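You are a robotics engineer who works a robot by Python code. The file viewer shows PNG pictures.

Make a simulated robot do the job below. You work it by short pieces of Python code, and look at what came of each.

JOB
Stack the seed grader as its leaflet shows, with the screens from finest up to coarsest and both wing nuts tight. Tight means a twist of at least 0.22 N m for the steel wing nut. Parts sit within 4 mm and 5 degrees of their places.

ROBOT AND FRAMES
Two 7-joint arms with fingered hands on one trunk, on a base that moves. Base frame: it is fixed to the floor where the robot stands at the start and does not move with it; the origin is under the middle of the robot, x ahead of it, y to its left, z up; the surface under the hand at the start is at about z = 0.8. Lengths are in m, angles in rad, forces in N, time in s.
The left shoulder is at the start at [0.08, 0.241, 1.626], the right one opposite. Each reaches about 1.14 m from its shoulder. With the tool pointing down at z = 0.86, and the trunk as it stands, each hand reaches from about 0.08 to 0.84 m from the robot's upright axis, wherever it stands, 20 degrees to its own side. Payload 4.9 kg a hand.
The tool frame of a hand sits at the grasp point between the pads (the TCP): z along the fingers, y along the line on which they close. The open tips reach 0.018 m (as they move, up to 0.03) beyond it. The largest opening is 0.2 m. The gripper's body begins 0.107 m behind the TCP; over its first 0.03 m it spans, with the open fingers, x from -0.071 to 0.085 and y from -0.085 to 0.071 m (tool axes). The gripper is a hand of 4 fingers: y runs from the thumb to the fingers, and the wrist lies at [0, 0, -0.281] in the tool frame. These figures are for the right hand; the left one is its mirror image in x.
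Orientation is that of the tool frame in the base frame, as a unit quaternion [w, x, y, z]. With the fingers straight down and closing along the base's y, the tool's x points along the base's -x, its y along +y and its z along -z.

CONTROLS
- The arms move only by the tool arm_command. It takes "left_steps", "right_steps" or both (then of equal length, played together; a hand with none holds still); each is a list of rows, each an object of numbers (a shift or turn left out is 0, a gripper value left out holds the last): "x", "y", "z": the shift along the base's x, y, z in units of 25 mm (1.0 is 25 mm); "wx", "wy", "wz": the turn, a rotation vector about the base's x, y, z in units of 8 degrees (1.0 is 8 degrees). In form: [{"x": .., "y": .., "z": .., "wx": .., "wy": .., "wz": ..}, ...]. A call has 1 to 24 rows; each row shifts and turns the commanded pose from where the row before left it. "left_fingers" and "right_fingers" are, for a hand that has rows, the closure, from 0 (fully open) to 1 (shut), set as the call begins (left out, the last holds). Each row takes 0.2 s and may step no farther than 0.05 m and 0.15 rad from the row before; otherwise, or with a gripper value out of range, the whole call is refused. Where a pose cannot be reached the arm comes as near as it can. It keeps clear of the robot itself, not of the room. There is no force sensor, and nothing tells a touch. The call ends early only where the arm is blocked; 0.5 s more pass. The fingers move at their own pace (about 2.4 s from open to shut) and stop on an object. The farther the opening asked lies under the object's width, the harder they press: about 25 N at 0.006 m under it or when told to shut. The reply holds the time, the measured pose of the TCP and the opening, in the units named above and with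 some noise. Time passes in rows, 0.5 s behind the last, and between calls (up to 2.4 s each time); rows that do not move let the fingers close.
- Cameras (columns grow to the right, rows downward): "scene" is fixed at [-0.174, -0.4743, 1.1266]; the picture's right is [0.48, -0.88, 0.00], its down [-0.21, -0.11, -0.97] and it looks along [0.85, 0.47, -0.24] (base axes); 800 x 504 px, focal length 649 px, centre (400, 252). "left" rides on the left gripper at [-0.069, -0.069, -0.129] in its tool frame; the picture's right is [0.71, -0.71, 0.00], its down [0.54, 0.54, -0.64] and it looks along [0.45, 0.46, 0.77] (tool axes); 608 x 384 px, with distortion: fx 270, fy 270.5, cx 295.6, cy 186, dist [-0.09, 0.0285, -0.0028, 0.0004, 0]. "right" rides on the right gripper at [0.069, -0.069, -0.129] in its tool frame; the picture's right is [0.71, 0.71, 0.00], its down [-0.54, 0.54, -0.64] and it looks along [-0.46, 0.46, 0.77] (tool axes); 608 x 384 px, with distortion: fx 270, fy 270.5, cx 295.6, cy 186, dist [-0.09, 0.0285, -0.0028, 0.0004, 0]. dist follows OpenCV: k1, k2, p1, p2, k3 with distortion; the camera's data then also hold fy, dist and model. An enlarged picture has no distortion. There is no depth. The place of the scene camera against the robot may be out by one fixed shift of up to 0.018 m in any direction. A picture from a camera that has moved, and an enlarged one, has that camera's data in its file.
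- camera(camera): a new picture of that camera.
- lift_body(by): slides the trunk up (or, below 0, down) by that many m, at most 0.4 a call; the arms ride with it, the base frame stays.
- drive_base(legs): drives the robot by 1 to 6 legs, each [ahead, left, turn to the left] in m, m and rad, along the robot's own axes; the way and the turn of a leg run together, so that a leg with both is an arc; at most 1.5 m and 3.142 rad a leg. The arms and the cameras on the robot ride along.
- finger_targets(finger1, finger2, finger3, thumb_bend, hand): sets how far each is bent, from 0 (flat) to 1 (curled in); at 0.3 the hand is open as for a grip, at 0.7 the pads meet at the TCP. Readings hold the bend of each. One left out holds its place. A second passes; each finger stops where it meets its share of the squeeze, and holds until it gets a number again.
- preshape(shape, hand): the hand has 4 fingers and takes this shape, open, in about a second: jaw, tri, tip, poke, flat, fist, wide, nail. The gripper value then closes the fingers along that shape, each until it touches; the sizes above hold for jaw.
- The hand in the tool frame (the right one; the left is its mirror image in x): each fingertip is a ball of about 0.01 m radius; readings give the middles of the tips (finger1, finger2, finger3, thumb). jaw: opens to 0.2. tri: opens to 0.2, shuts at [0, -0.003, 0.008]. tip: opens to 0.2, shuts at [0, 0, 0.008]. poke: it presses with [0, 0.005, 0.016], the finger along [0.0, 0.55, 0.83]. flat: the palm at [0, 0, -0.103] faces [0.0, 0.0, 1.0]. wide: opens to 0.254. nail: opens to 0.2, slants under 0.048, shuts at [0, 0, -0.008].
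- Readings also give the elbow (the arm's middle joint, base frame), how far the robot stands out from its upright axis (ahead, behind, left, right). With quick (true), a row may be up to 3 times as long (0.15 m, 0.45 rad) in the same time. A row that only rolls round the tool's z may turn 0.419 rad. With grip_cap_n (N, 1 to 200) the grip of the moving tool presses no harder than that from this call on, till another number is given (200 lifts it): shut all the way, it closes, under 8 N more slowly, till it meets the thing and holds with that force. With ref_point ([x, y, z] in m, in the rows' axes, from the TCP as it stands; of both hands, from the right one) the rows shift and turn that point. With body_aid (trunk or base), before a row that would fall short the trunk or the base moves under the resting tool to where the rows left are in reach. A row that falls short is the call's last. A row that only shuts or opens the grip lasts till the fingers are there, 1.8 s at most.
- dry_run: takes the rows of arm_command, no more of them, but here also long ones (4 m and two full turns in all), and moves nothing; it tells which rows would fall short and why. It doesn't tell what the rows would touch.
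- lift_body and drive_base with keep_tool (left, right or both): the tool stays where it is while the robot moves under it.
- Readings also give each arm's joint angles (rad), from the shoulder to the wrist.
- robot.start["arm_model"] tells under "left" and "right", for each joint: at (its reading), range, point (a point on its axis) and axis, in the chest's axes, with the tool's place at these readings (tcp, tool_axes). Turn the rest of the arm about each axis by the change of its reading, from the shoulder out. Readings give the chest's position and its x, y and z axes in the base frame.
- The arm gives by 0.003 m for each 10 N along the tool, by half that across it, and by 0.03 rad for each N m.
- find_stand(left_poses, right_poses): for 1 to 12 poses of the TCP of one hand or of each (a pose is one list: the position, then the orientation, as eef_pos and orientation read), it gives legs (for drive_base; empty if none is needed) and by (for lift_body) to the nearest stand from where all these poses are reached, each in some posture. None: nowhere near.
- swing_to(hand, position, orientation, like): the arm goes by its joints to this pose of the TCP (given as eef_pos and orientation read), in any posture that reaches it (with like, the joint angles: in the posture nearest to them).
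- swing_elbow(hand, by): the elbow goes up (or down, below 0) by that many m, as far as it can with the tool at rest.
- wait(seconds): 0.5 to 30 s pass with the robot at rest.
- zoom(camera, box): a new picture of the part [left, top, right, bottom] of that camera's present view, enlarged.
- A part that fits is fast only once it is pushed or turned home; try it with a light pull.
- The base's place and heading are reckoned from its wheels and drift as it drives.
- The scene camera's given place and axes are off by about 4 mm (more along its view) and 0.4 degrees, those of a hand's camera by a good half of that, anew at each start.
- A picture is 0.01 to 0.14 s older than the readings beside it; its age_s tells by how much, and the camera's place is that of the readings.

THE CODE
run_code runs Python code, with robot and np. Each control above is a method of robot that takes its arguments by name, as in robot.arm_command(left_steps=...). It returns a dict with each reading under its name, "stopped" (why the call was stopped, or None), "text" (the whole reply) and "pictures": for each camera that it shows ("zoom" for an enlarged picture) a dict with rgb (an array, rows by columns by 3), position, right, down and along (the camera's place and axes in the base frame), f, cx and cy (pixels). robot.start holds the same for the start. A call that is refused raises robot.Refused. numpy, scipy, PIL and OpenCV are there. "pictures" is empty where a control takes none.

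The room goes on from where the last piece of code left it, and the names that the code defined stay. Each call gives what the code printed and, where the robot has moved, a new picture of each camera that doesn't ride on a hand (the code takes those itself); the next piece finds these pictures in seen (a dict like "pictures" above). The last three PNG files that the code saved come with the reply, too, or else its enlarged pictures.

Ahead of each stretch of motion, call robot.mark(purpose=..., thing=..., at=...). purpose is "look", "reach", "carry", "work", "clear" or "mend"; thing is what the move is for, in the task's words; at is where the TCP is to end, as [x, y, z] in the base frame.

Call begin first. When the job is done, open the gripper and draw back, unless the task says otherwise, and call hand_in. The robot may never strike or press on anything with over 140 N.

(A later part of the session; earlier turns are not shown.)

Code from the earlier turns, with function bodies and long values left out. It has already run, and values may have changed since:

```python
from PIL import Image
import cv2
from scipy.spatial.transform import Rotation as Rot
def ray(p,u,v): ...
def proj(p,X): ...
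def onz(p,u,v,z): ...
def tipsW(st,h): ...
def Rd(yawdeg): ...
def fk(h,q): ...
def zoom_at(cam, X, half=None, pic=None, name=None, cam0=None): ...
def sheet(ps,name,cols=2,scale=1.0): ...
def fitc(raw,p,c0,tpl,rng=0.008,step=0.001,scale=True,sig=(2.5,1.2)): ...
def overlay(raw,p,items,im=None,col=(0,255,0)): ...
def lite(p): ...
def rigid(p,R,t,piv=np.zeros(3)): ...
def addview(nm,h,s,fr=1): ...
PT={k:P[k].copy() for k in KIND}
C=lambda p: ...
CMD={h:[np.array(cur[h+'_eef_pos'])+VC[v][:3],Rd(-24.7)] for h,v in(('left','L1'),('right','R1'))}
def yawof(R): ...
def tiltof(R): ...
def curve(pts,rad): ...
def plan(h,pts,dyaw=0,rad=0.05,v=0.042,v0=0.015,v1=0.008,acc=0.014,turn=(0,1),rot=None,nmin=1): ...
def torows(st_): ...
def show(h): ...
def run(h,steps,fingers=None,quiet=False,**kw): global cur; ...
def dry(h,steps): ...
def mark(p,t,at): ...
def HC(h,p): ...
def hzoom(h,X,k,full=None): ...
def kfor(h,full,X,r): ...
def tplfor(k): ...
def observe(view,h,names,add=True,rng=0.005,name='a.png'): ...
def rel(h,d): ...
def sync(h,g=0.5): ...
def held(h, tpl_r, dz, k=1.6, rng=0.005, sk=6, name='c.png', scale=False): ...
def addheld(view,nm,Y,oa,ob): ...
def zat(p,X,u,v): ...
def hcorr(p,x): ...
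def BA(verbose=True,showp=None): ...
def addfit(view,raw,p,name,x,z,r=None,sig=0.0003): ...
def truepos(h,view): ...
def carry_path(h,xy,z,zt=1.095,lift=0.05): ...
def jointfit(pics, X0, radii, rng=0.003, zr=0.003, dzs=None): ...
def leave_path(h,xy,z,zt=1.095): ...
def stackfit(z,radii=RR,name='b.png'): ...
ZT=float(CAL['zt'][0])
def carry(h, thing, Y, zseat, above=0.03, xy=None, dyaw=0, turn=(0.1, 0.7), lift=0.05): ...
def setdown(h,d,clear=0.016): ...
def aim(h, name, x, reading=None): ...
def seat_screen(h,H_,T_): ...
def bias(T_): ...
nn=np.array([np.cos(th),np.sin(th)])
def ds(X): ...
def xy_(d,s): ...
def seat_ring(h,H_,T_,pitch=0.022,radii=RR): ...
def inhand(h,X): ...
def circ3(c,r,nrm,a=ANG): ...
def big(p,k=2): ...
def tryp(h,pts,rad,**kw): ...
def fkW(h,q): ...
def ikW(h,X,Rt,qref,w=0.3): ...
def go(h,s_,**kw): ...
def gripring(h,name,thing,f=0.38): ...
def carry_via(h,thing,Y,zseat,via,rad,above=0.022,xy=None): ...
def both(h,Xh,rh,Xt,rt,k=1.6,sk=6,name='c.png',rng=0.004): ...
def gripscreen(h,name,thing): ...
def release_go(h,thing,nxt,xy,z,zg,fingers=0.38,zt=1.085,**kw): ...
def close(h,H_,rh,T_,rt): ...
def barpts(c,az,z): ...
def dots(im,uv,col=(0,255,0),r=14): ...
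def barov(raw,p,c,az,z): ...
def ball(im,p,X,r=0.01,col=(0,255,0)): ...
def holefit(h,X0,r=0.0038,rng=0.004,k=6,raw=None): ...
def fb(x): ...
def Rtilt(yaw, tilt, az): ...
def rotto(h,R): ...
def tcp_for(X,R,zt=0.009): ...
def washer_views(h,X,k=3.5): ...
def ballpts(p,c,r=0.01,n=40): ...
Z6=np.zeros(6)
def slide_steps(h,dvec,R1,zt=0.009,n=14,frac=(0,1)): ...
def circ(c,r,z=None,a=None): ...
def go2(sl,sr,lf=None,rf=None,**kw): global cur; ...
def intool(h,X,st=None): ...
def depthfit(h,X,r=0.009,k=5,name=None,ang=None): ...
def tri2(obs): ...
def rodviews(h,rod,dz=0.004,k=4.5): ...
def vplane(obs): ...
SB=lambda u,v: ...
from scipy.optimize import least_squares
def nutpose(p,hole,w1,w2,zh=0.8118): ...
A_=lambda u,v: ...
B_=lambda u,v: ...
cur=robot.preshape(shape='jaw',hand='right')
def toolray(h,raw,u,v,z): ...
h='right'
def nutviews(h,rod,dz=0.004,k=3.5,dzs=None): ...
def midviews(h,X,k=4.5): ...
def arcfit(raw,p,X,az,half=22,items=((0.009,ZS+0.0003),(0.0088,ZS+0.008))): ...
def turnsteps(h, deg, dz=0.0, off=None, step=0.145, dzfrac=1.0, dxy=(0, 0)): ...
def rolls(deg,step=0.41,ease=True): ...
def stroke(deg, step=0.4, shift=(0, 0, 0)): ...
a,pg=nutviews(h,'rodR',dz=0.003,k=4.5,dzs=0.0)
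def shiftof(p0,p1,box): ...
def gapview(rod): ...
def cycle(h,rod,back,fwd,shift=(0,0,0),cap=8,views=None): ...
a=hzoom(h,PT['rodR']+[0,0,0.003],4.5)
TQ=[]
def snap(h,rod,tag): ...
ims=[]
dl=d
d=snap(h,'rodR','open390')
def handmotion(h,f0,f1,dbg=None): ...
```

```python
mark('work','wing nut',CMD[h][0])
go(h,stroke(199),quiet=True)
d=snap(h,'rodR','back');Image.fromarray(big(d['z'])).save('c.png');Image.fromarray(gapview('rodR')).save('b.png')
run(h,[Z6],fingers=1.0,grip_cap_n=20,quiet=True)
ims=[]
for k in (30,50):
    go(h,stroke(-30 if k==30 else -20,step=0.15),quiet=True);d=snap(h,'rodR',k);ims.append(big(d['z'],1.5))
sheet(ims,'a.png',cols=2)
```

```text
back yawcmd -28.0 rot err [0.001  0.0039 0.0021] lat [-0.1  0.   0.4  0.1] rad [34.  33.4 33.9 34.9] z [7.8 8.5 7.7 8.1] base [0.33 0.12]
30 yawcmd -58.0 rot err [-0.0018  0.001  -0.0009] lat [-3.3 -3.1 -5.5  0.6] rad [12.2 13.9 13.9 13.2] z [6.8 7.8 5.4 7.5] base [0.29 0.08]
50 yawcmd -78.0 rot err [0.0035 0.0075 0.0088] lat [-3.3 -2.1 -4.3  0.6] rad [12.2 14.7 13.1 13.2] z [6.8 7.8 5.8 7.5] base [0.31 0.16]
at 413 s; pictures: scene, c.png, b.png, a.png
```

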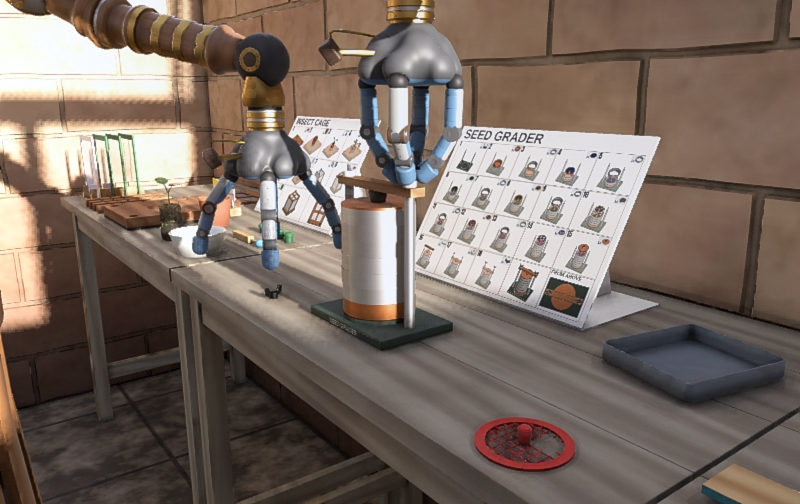

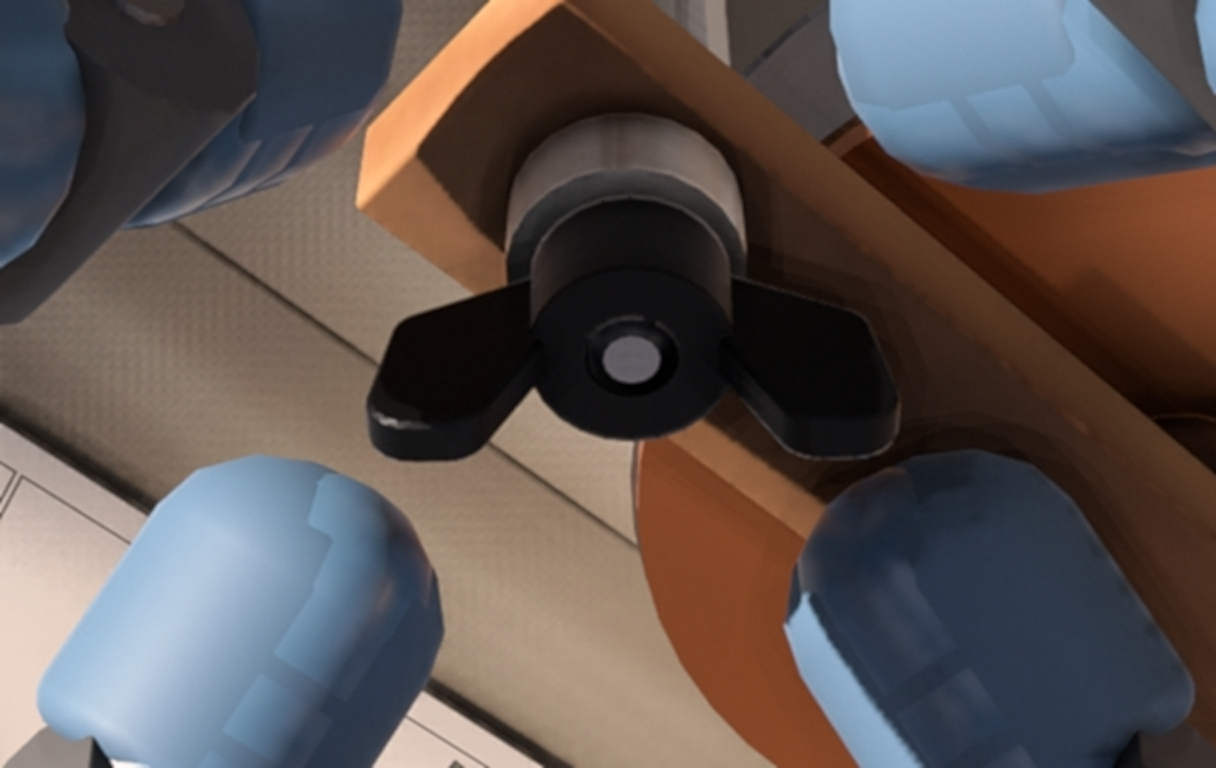

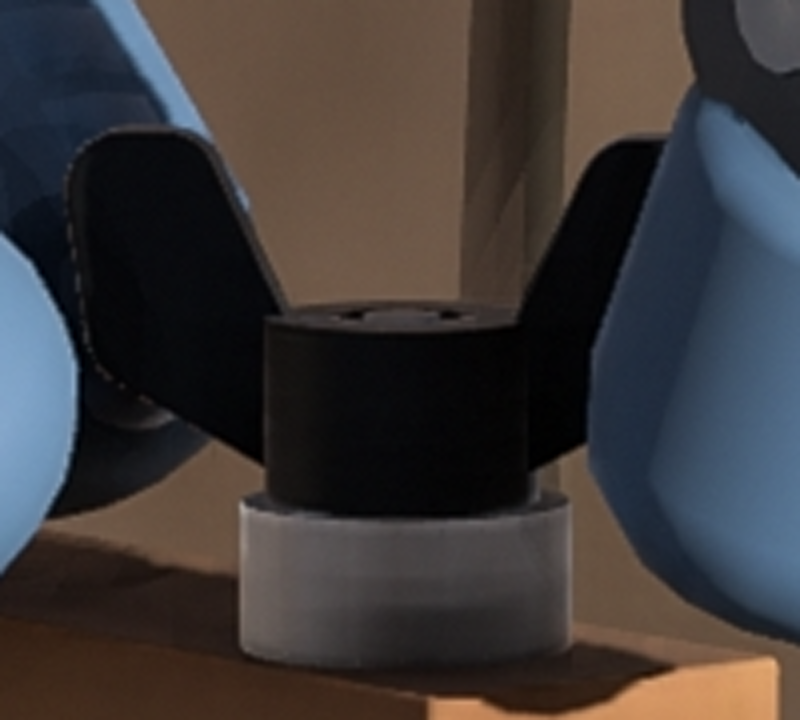

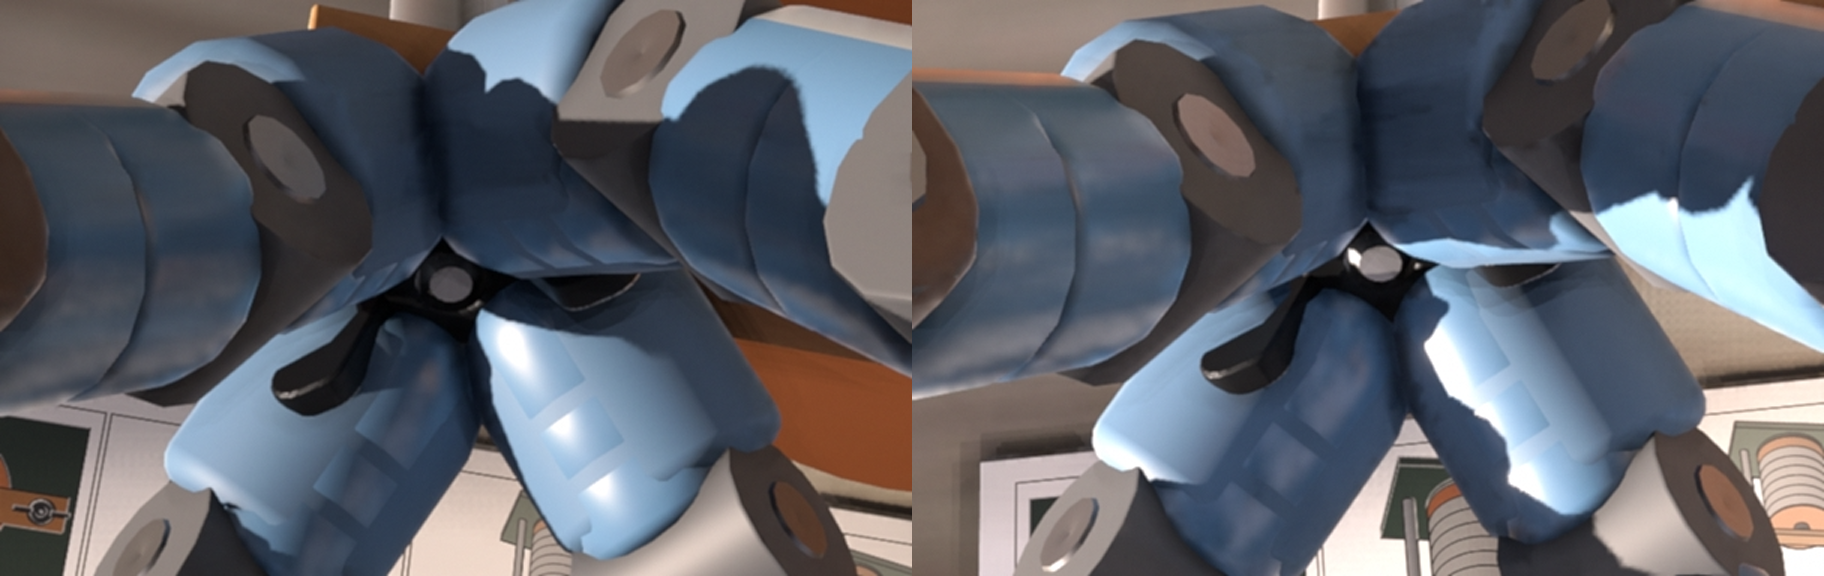

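```python
go(h,stroke(-25,step=0.15),quiet=True);d=snap(h,'rodR',75)
Image.fromarray(big(d['z'])).save('a.png');Image.fromarray(big(np.asarray(d['sc']['rgb'])[152:352,275:525],4)).save('b.png');show(h)
ref=[t for t in TQ if t['tag']==265][0];print(yawof(ref['R']),yawof(d['R']))
x=handmotion(h,d['full'],ref['full']);print('less the commanded difference: %.1f mrad'%(1000*(x[5]-np.radians(yawof(ref['R'])-yawof(d['R'])))))
ref=[t for t in TQ if t['tag']==240][0];dd=[t for t in TQ if t['tag']==50][0]
x=handmotion(h,dd['full'],ref['full']);print('at 50: %.1f mrad'%(1000*(x[5]-np.radians(yawof(ref['R'])-yawof(dd['R'])))))
```

```text
75 yawcmd -103.0 rot err [ 0.0041 -0.0019  0.0143] lat [-3.3 -0.6 -4.9  0.6] rad [12.2 13.7 13.2 13.2] z [6.8 7.9 6.3 7.5] base [0.31 0.06]
right t 414.3 pos [ 0.5704 -0.0761  1.0329] err mm [ 1.4 -0.3 -2. ] yaw -102.2 rot err [ 0.0041 -0.0019  0.0143] w 0.0091 q [0.764, 0.794, -1.876, 2.004, 0.752, -1.665, 1.105] elbow [0.285, -0.3812, 1.3059]
   tips [[0.0122, -0.0033, 0.0068], [0.0006, 0.0137, 0.0079], [-0.0132, 0.0049, 0.0063], [0.0006, -0.0132, 0.0075]] [0.7, 0.69, 0.7, 0.68]
-101.99999999999997 -102.99999999999996
shift mm [ 0.34 -0.07 -0.16] turn mrad [-2.29  0.37 -3.67] +-0.05 inliers 129/140 => 0.12 N m
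less the commanded difference: -21.1 mrad
shift mm [-1.07 -0.22 -0.25] turn mrad [ 2.49 -6.38  3.21] +-0.34 inliers 26/37 => -0.11 N m
at 50: -14.2 mrad
at 414 s; pictures: scene, a.png, b.png
```

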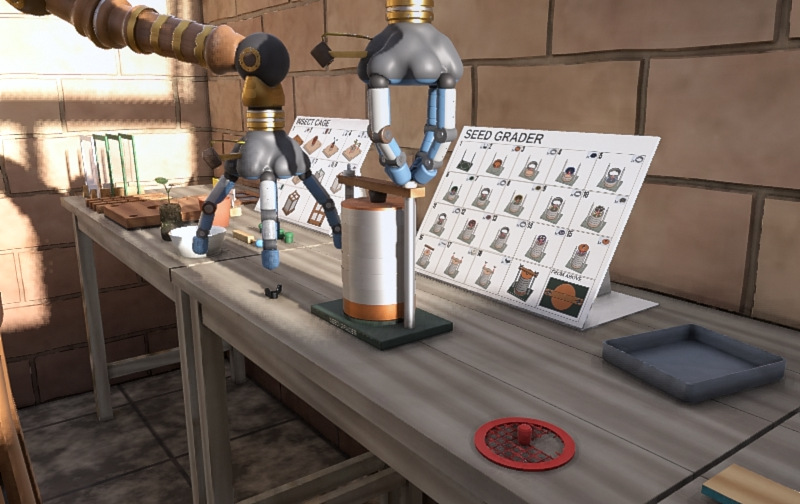

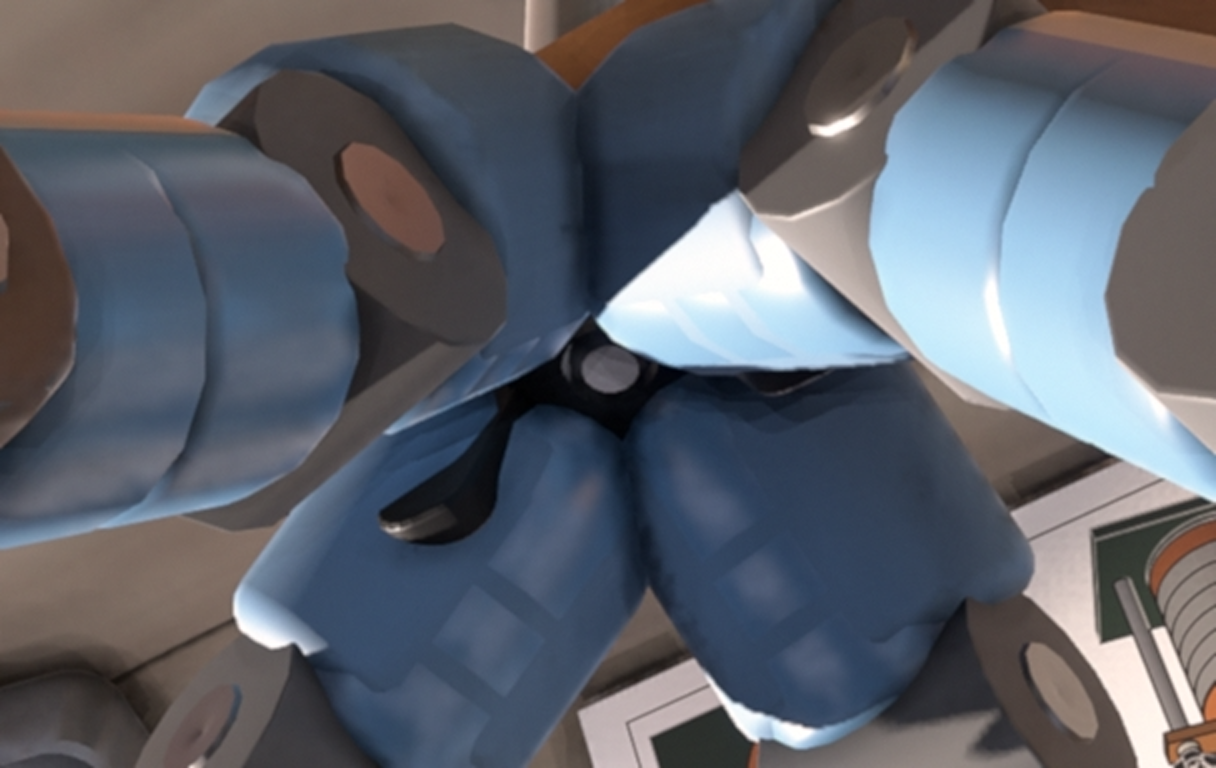

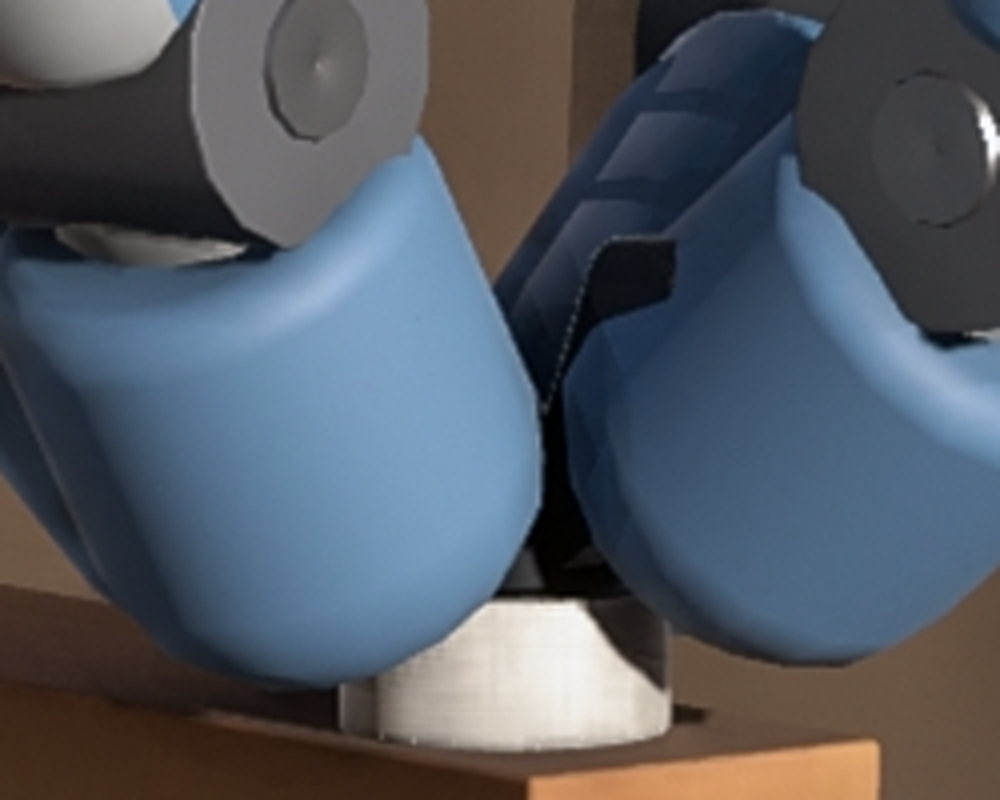

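```python
dl=d
mark('clear','wing nut',rel(h,[0,0,0.05]))
run(h,[Z6],fingers=0.74,grip_cap_n=200,quiet=True)
d=snap(h,'rodR','open75')
handmotion(h,dl['full'],d['full'])
print(dl['st'][h+'_joint angles'],d['st'][h+'_joint angles'])
Image.fromarray(big(d['z'])).save('a.png');Image.fromarray(gapview('rodR')).save('b.png')
```

```text
open75 yawcmd -103.0 rot err [ 0.0037 -0.0047 -0.0013] lat [ 0.9 -0.2 -0.3 -0.6] rad [36.2 34.8 36.2 35.8] z [8.9 7.5 9.  7.8] base [0.28 0.1 ]
shift mm [0.29 0.24 0.56] turn mrad [ -1.48  -2.68 -13.99] +-0.11 inliers 83/118 => 0.47 N m
[0.764, 0.794, -1.876, 2.004, 0.752, -1.665, 1.105] [0.766, 0.792, -1.874, 2.007, 0.747, -1.669, 1.117]
at 417 s; pictures: scene, a.png, b.png
```

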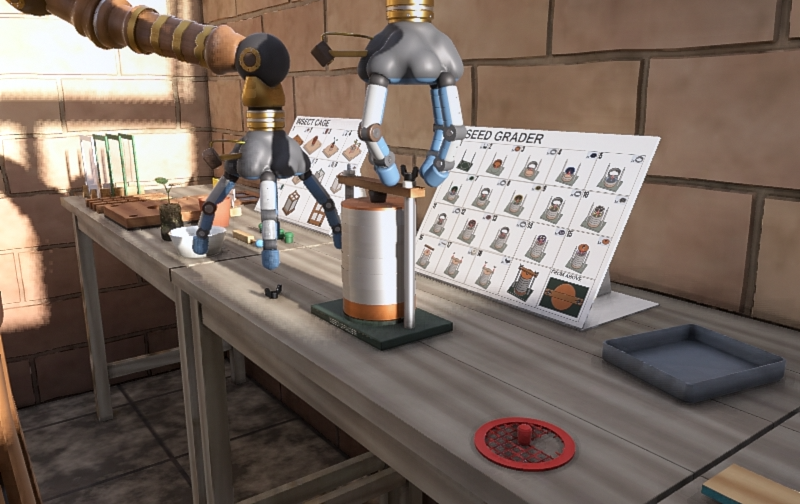

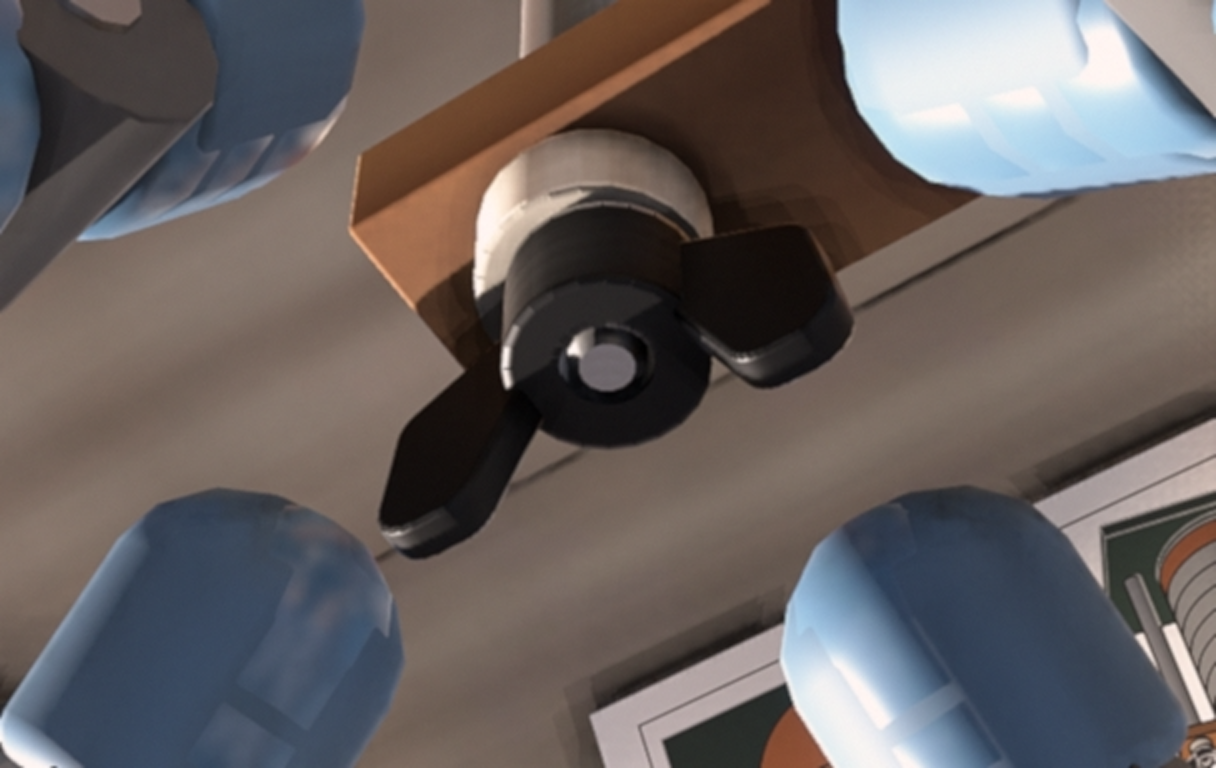

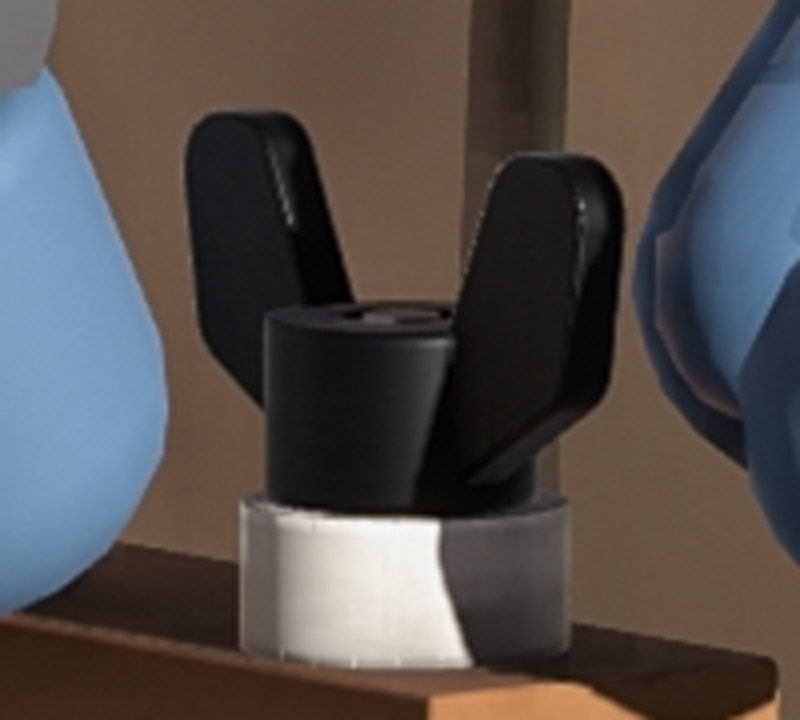

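```python
nutR_final=d
aL=hzoom('left',PT['nutL']+[0,0,0.002],6);xL=onz(HC('left',aL),634/2,368/2,0.8118);Image.fromarray(big(aL)).save('c.png');print(xL)
aim('left','nutL',xL)
P0=CMD['right'][0].copy();TR=np.r_[xy_(0.42,-0.03)[:2],1.17]
sr=plan('right',[np.r_[P0[:2],1.11],TR],rot=rotto('right',Rd(-70.2)),rad=0.05,v=0.035,v0=0.008,v1=0.008,acc=0.008,turn=(0.25,1))
T=np.r_[PT['nutL'][:2],0.8235]
P0=CMD['left'][0].copy();zs=[0.892,0.888,0.884,0.879,0.873,0.866,0.858,0.850,0.842,0.835,0.829,0.825,T[2]]
pts=[P0]+[np.r_[P0[:2]+(T[:2]-P0[:2])*min(1,(i+1)/5),z] for i,z in enumerate(zs)]
sl=[np.r_[pts[i+1]-pts[i],0,0,0] for i in range(len(zs))]
print(len(sr),len(sl))
mark('reach','wing nut',T)
go2(sl,sr,lf=0.82)
h='left'
a=hzoom(h,PT['nutL'],3.5);Image.fromarray(big(a)).save('a.png')
pg=zoom_at('scene',PT['nutL'],half=6);Image.fromarray(big(np.asarray(pg['rgb'])[152:352,250:550],4)).save('b.png')
```

```text
[0.6226 0.2052 0.8118]
12 13
right hand would fall short: row 11, 12 (row 11: joint 4 at its end (1 is at the shoulder); short by 0.014 m and 0.035 rad; the last pose is in reach with the trunk moved by 0.05 m; with body_aid the robot looks for a place from which the rows are in reach)
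left fingertips at the last pose, as now bent (base frame): [[0.534, 0.138, 0.815], [0.688, 0.119, 0.815], [0.708, 0.273, 0.815], [0.554, 0.292, 0.815]]
right fingertips at the last pose, as now bent (base frame): [[0.359, -0.168, 1.161], [0.404, -0.19, 1.161], [0.384, -0.235, 1.16], [0.337, -0.214, 1.161]]
Traceback (most recent call last):
  File "code178", line 12, in <module>
    go2(sl,sr,lf=0.82)
    ~~~^^^^^^^^^^^^^^^
  File "code117", line 6, in go2
    if 'fall short' in t: print(t);raise RuntimeError('reach')
                                   ^^^^^^^^^^^^^^^^^^^^^^^^^^^
RuntimeError: reach
at 417 s; pictures: scene, c.png
```

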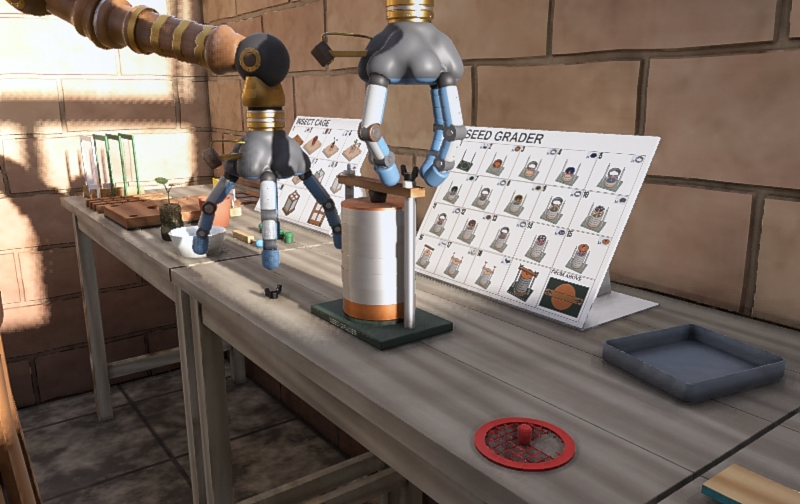

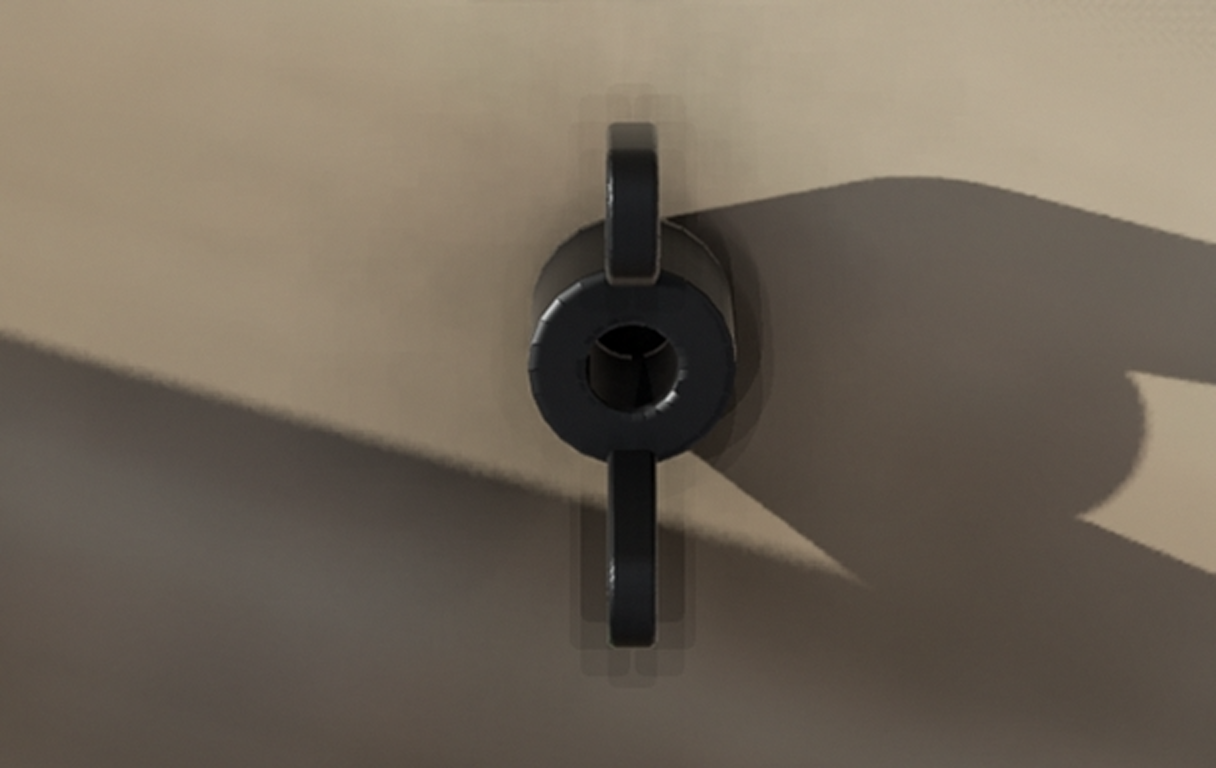

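```python
P0=CMD['right'][0].copy();TR=np.r_[xy_(0.53,-0.08)[:2],1.13]
sr=plan('right',[np.r_[P0[:2],1.10],TR],rot=rotto('right',Rd(-70.2)),rad=0.04,v=0.04,v0=0.008,v1=0.008,acc=0.008,turn=(0.2,1))
print(len(sr))
mark('reach','wing nut',T)
go2(sl,sr,lf=0.82)
h='left'
a=hzoom(h,PT['nutL'],3.5);Image.fromarray(big(a)).save('a.png')
pg=zoom_at('scene',PT['nutL'],half=6);Image.fromarray(big(np.asarray(pg['rgb'])[152:352,250:550],4)).save('b.png')
```

```text
11
left t 420.3 pos [0.6217 0.2057 0.8243] err mm [-1.3  2.4  0.8] yaw -142.1 rot err [-0.0019  0.0057  0.0021] w 0.0356 q [1.433, 0.785, -2.398, 1.778, 0.541, -1.197, 0.44] elbow [0.5178, 0.5656, 1.2872]
   tips [[-0.027, 0.0001, 0.0083], [0.0, 0.0267, 0.0075], [0.0268, 0.0001, 0.0082], [-0.0001, -0.028, 0.0085]] [0.63, 0.63, 0.63, 0.63]
right t 420.3 pos [ 0.4517 -0.2943  1.1299] err mm [ 2.6 -1.7 -0.1] yaw -70.6 rot err [ 0.0033 -0.0023 -0.0074] w 0.0524 q [1.311, 1.204, -1.993, 2.311, 1.018, -1.524, 0.321] elbow [0.1002, -0.5188, 1.4479]
   tips [[0.0362, 0.0009, 0.0089], [0.0002, 0.0348, 0.0075], [-0.0362, 0.0003, 0.009], [-0.0006, -0.0358, 0.0078]] [0.6, 0.6, 0.59, 0.59]
at 420 s; pictures: scene, a.png, b.png
```

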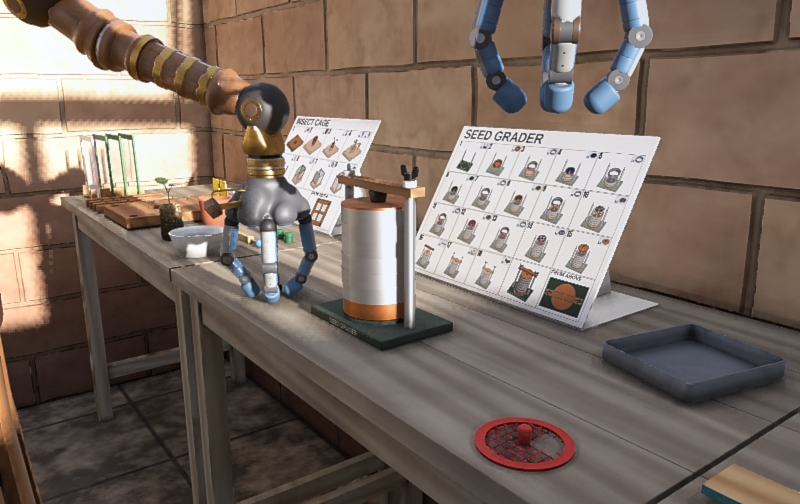

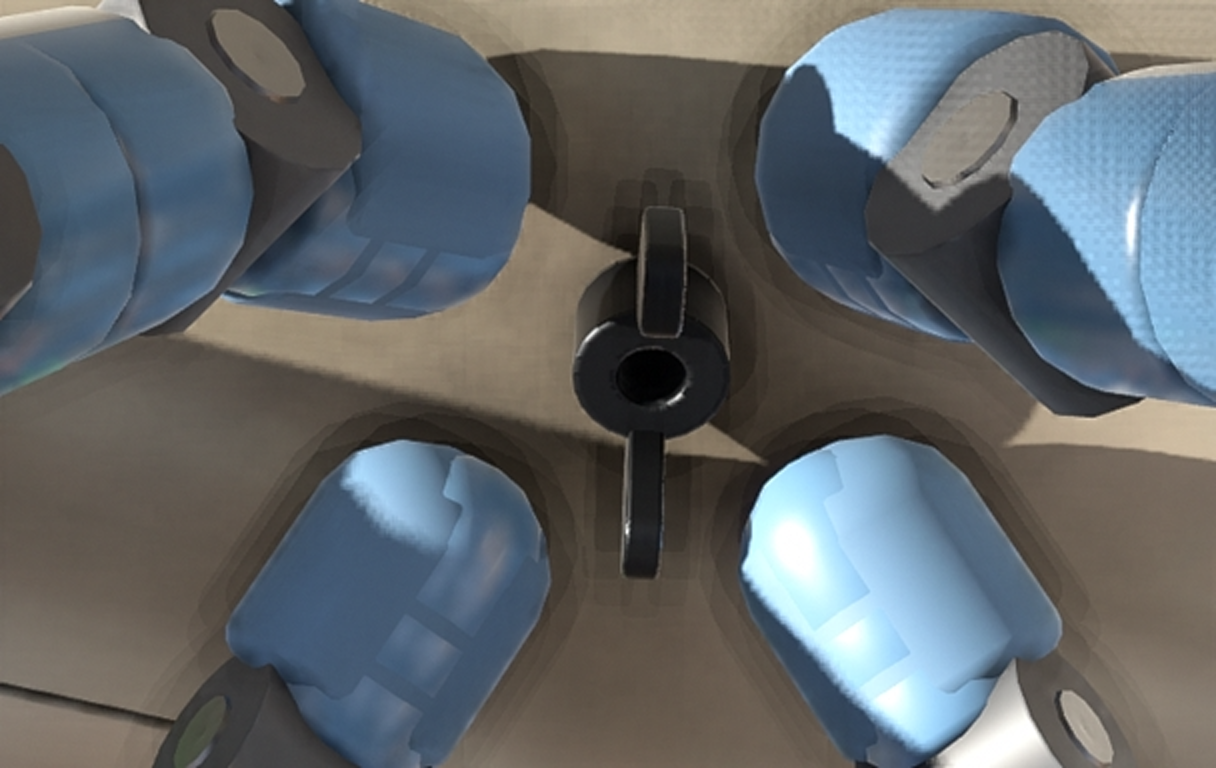

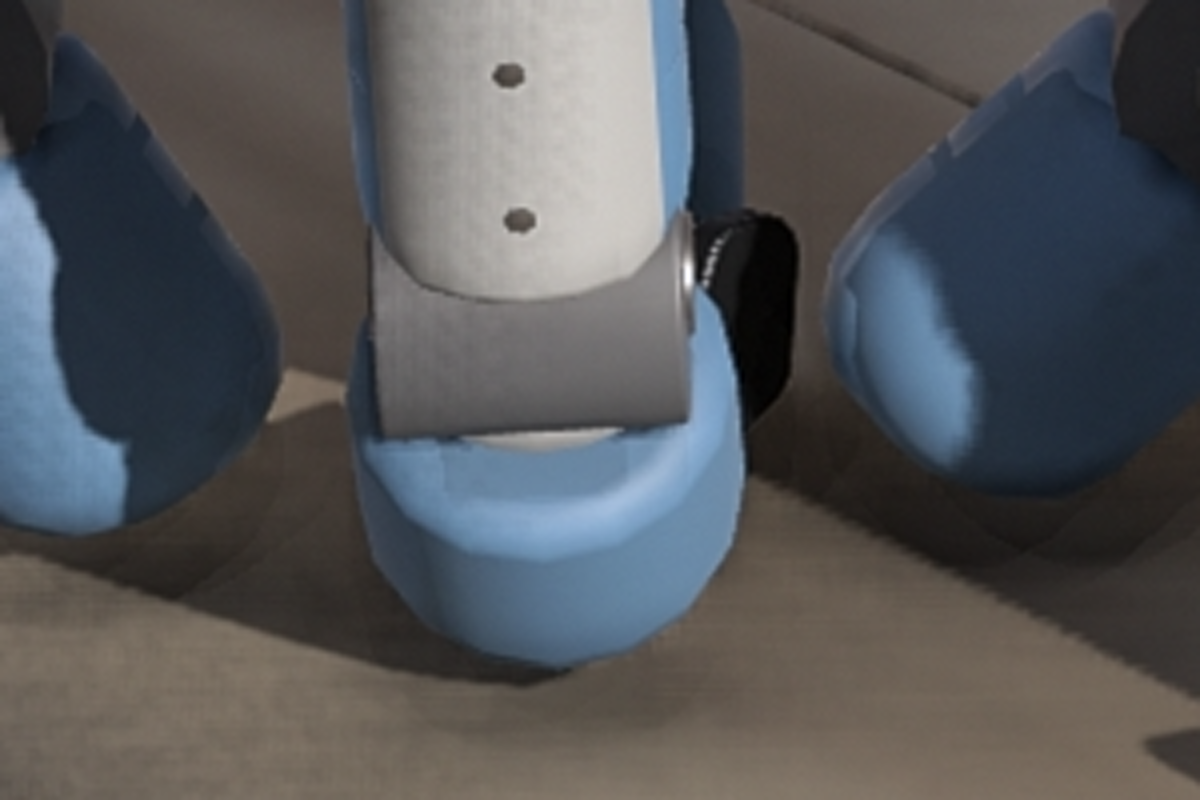

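```python
X=onz(HC(h,a),651/2,377/2,0.8118);print(X,np.round(intool(h,X)*1000,1))
P,s_,sc=depthfit(h,X,r=0.0071,k=5,name='a.png',ang=np.radians(172.8+np.r_[np.linspace(40,160,25),np.linspace(-160,-40,25)]));print(P,s_,sc,np.round(intool(h,P)*1000,1))
pc=C(pg);im=np.asarray(pg['rgb']).astype(np.uint8).copy();tw=tipsW(cur,h)
for i in range(4): dots(im,ballpts(pc,tw[i]),(255,0,0),6)
dots(im,proj(pc,circ(PT['nutL'],0.007)),(0,255,0),6)
e=np.array([np.cos(np.radians(172.8)),np.sin(np.radians(172.8)),0])
dots(im,proj(pc,[PT['nutL']-r*e+[0,0,z-0.0104] for r,z in [(0.0166,0.0077),(0.018,0.017),(0.0152,0.020),(0.0111,0.0195)]]),(0,255,0),10)
Image.fromarray(big(im[152:352,250:550],4)).save('b.png')
```

```text
[0.6224 0.2073 0.8118] [ 1.6 -0.8 12.5]
[0.6205 0.2077 0.8148] 1.0217541129773475 0.6024897641856483 [ 0.4 -2.3  9.5]
at 420 s; pictures: a.png, b.png
```

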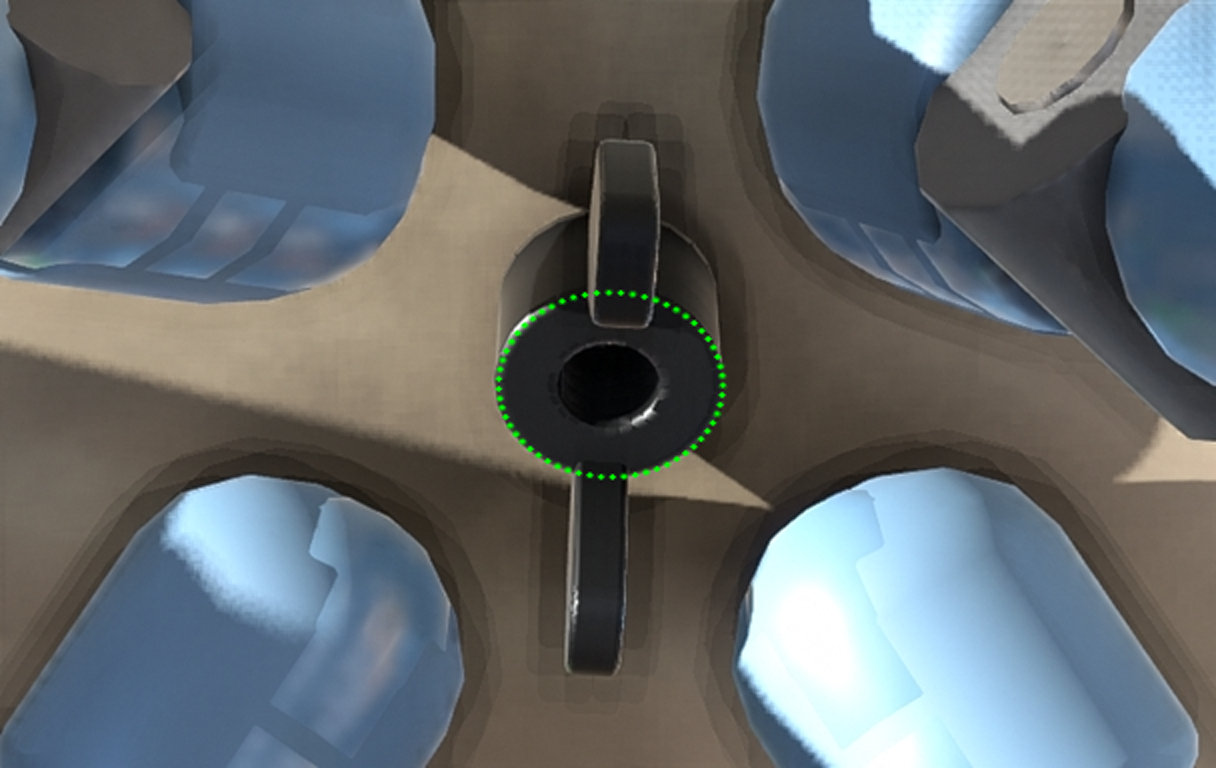

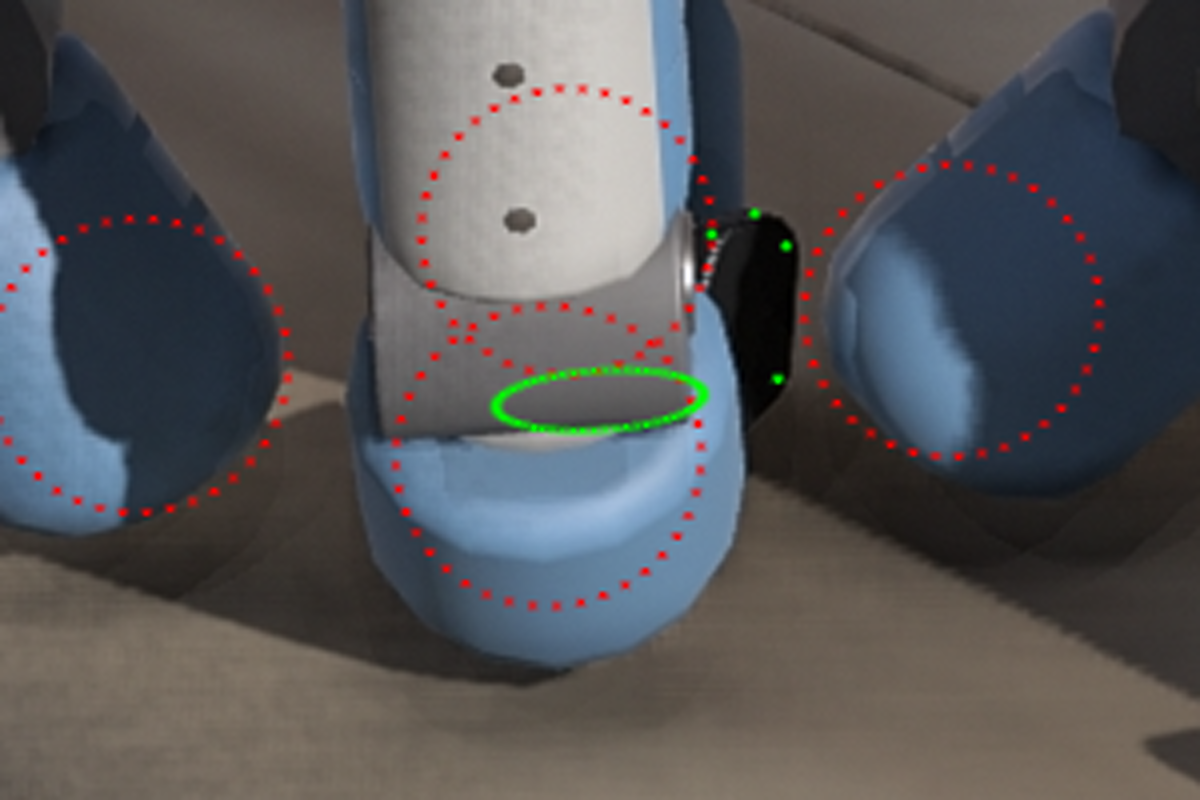

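```python
dv=np.array([0.0034,-0.0004,-0.003])
go(h,[np.r_[dv*0.6,0,0,0],np.r_[dv*0.4,0,0,0],Z6],fingers=0.91)
a=hzoom(h,PT['nutL'],4.5);Image.fromarray(big(a)).save('a.png')
pg=zoom_at('scene',PT['nutL'],half=6);Image.fromarray(big(np.asarray(pg['rgb'])[152:352,250:550],4)).save('b.png')
```

```text
left t 421.4 pos [0.6238 0.2055 0.8228] err mm [-2.6  2.6  2.3] yaw -142.1 rot err [-0.0019  0.0057  0.0021] w 0.0174 q [1.426, 0.78, -2.388, 1.765, 0.546, -1.194, 0.431] elbow [0.519, 0.5619, 1.2883]
   tips [[-0.0191, -0.0006, 0.0071], [0.0, 0.0188, 0.008], [0.0195, 0.0005, 0.0088], [0.0002, -0.0189, 0.0082]] [0.66, 0.66, 0.66, 0.67]
at 421 s; pictures: scene, a.png, b.png
```

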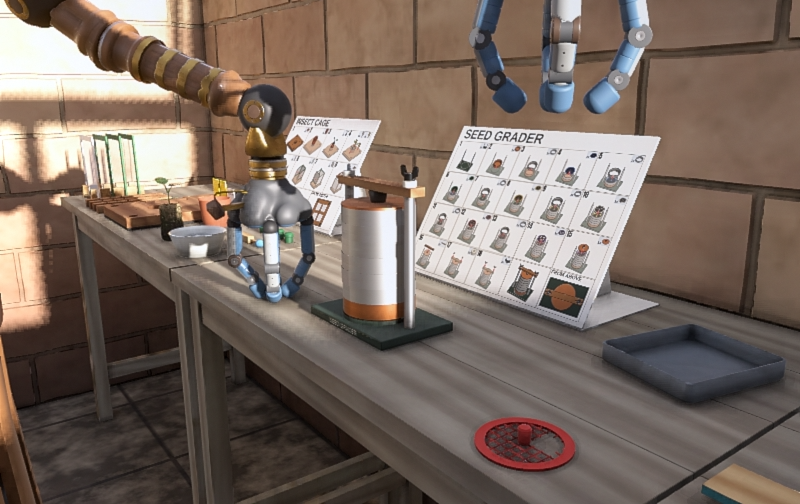

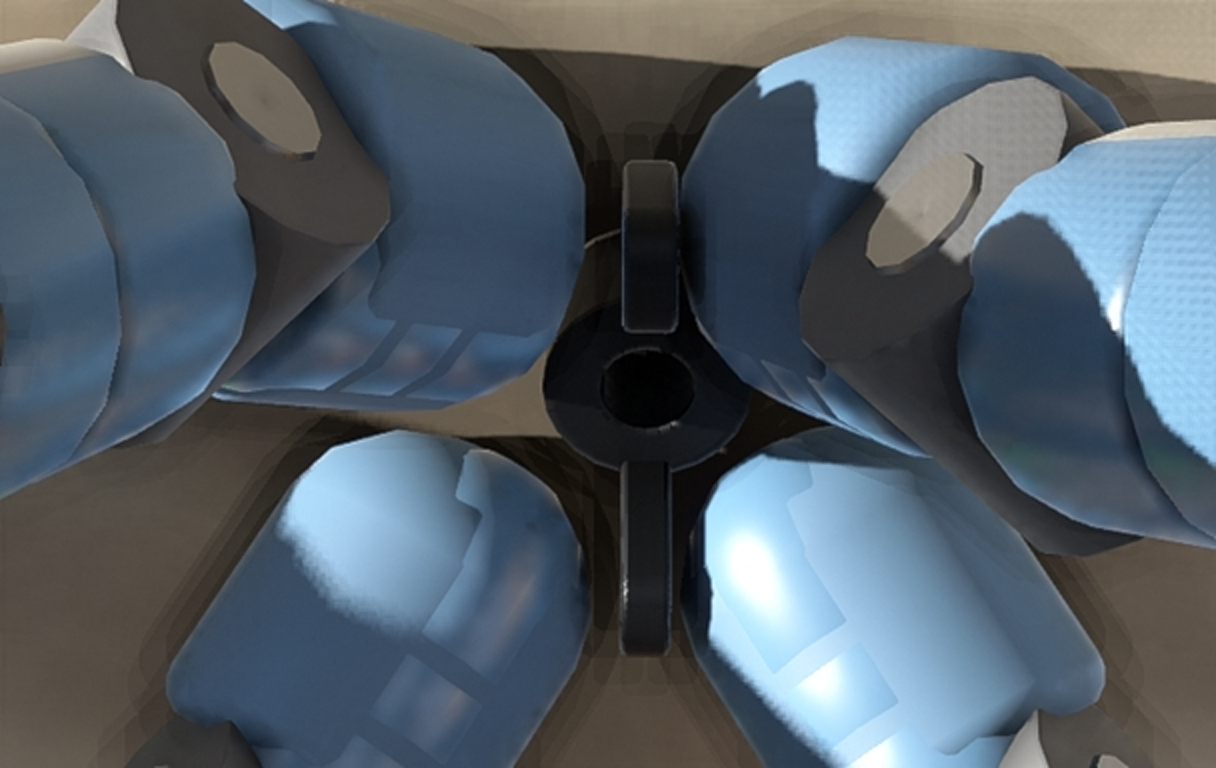

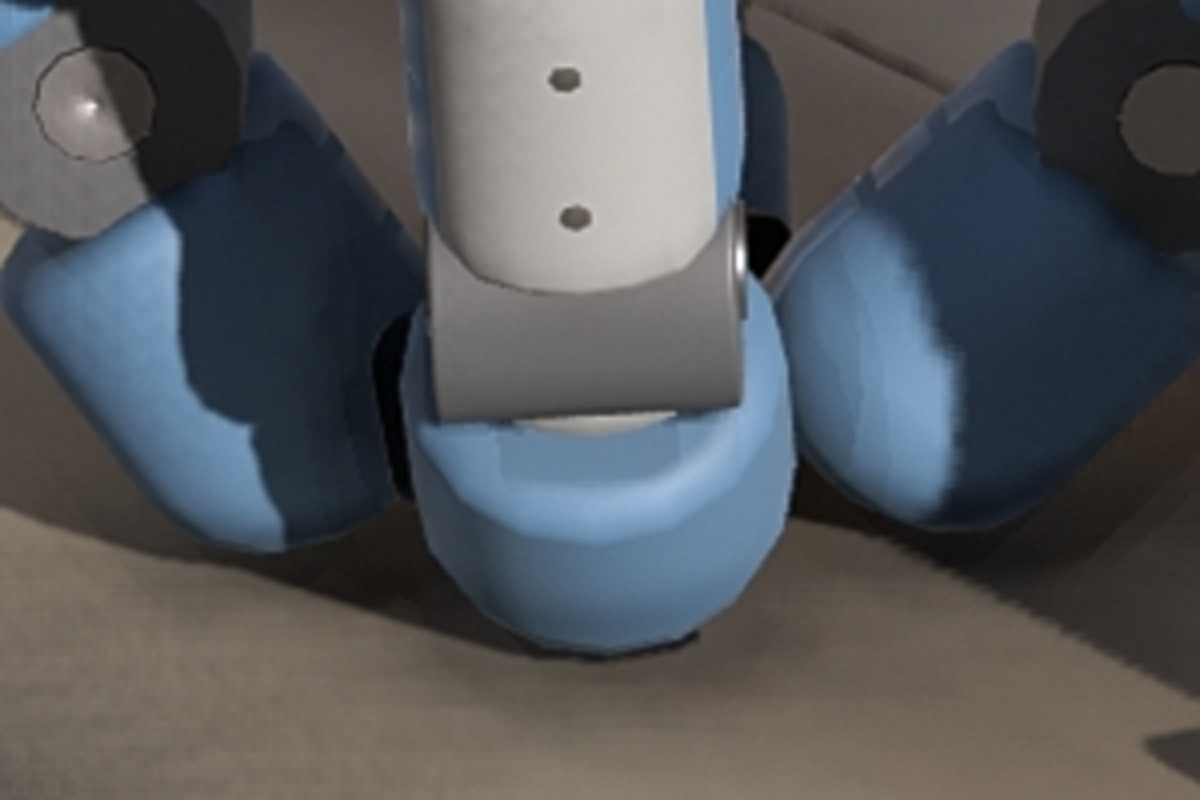

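```python
go(h,[np.r_[0,0,-0.002,0,0,0],np.r_[0,0,-0.0015,0,0,0],np.r_[0,0,-0.001,0,0,0]],fingers=0.935)
run(h,[Z6]*6,fingers=1.0,grip_cap_n=3.5)
a=hzoom(h,PT['nutL'],4.5);Image.fromarray(big(a)).save('a.png')
pg=zoom_at('scene',PT['nutL'],half=6);Image.fromarray(big(np.asarray(pg['rgb'])[152:352,250:550],4)).save('b.png')
```

```text
left t 422.5 pos [0.6252 0.2057 0.8185] err mm [-1.2  2.8  2.5] yaw -142.1 rot err [-0.0013  0.0038  0.0021] w 0.0161 q [1.424, 0.777, -2.389, 1.756, 0.543, -1.189, 0.431] elbow [0.5177, 0.56, 1.2863]
   tips [[-0.0153, -0.0001, 0.007], [0.0, 0.0151, 0.0065], [0.0144, -0.0013, 0.0063], [0.0003, -0.0152, 0.0073]] [0.68, 0.68, 0.69, 0.67]
left t 424.0 pos [0.6251 0.2053 0.8189] err mm [-1.3  2.4  2.9] yaw -142.1 rot err [-0.0051  0.0025  0.0021] w 0.0152 q [1.426, 0.778, -2.391, 1.758, 0.543, -1.185, 0.431] elbow [0.5174, 0.5627, 1.2868]
   tips [[-0.0153, -0.0001, 0.007], [0.0, 0.0157, 0.0076], [0.0146, -0.0001, 0.0063], [0.0003, -0.0152, 0.0073]] [0.68, 0.68, 0.68, 0.67]
at 424 s; pictures: scene, a.png, b.png
```

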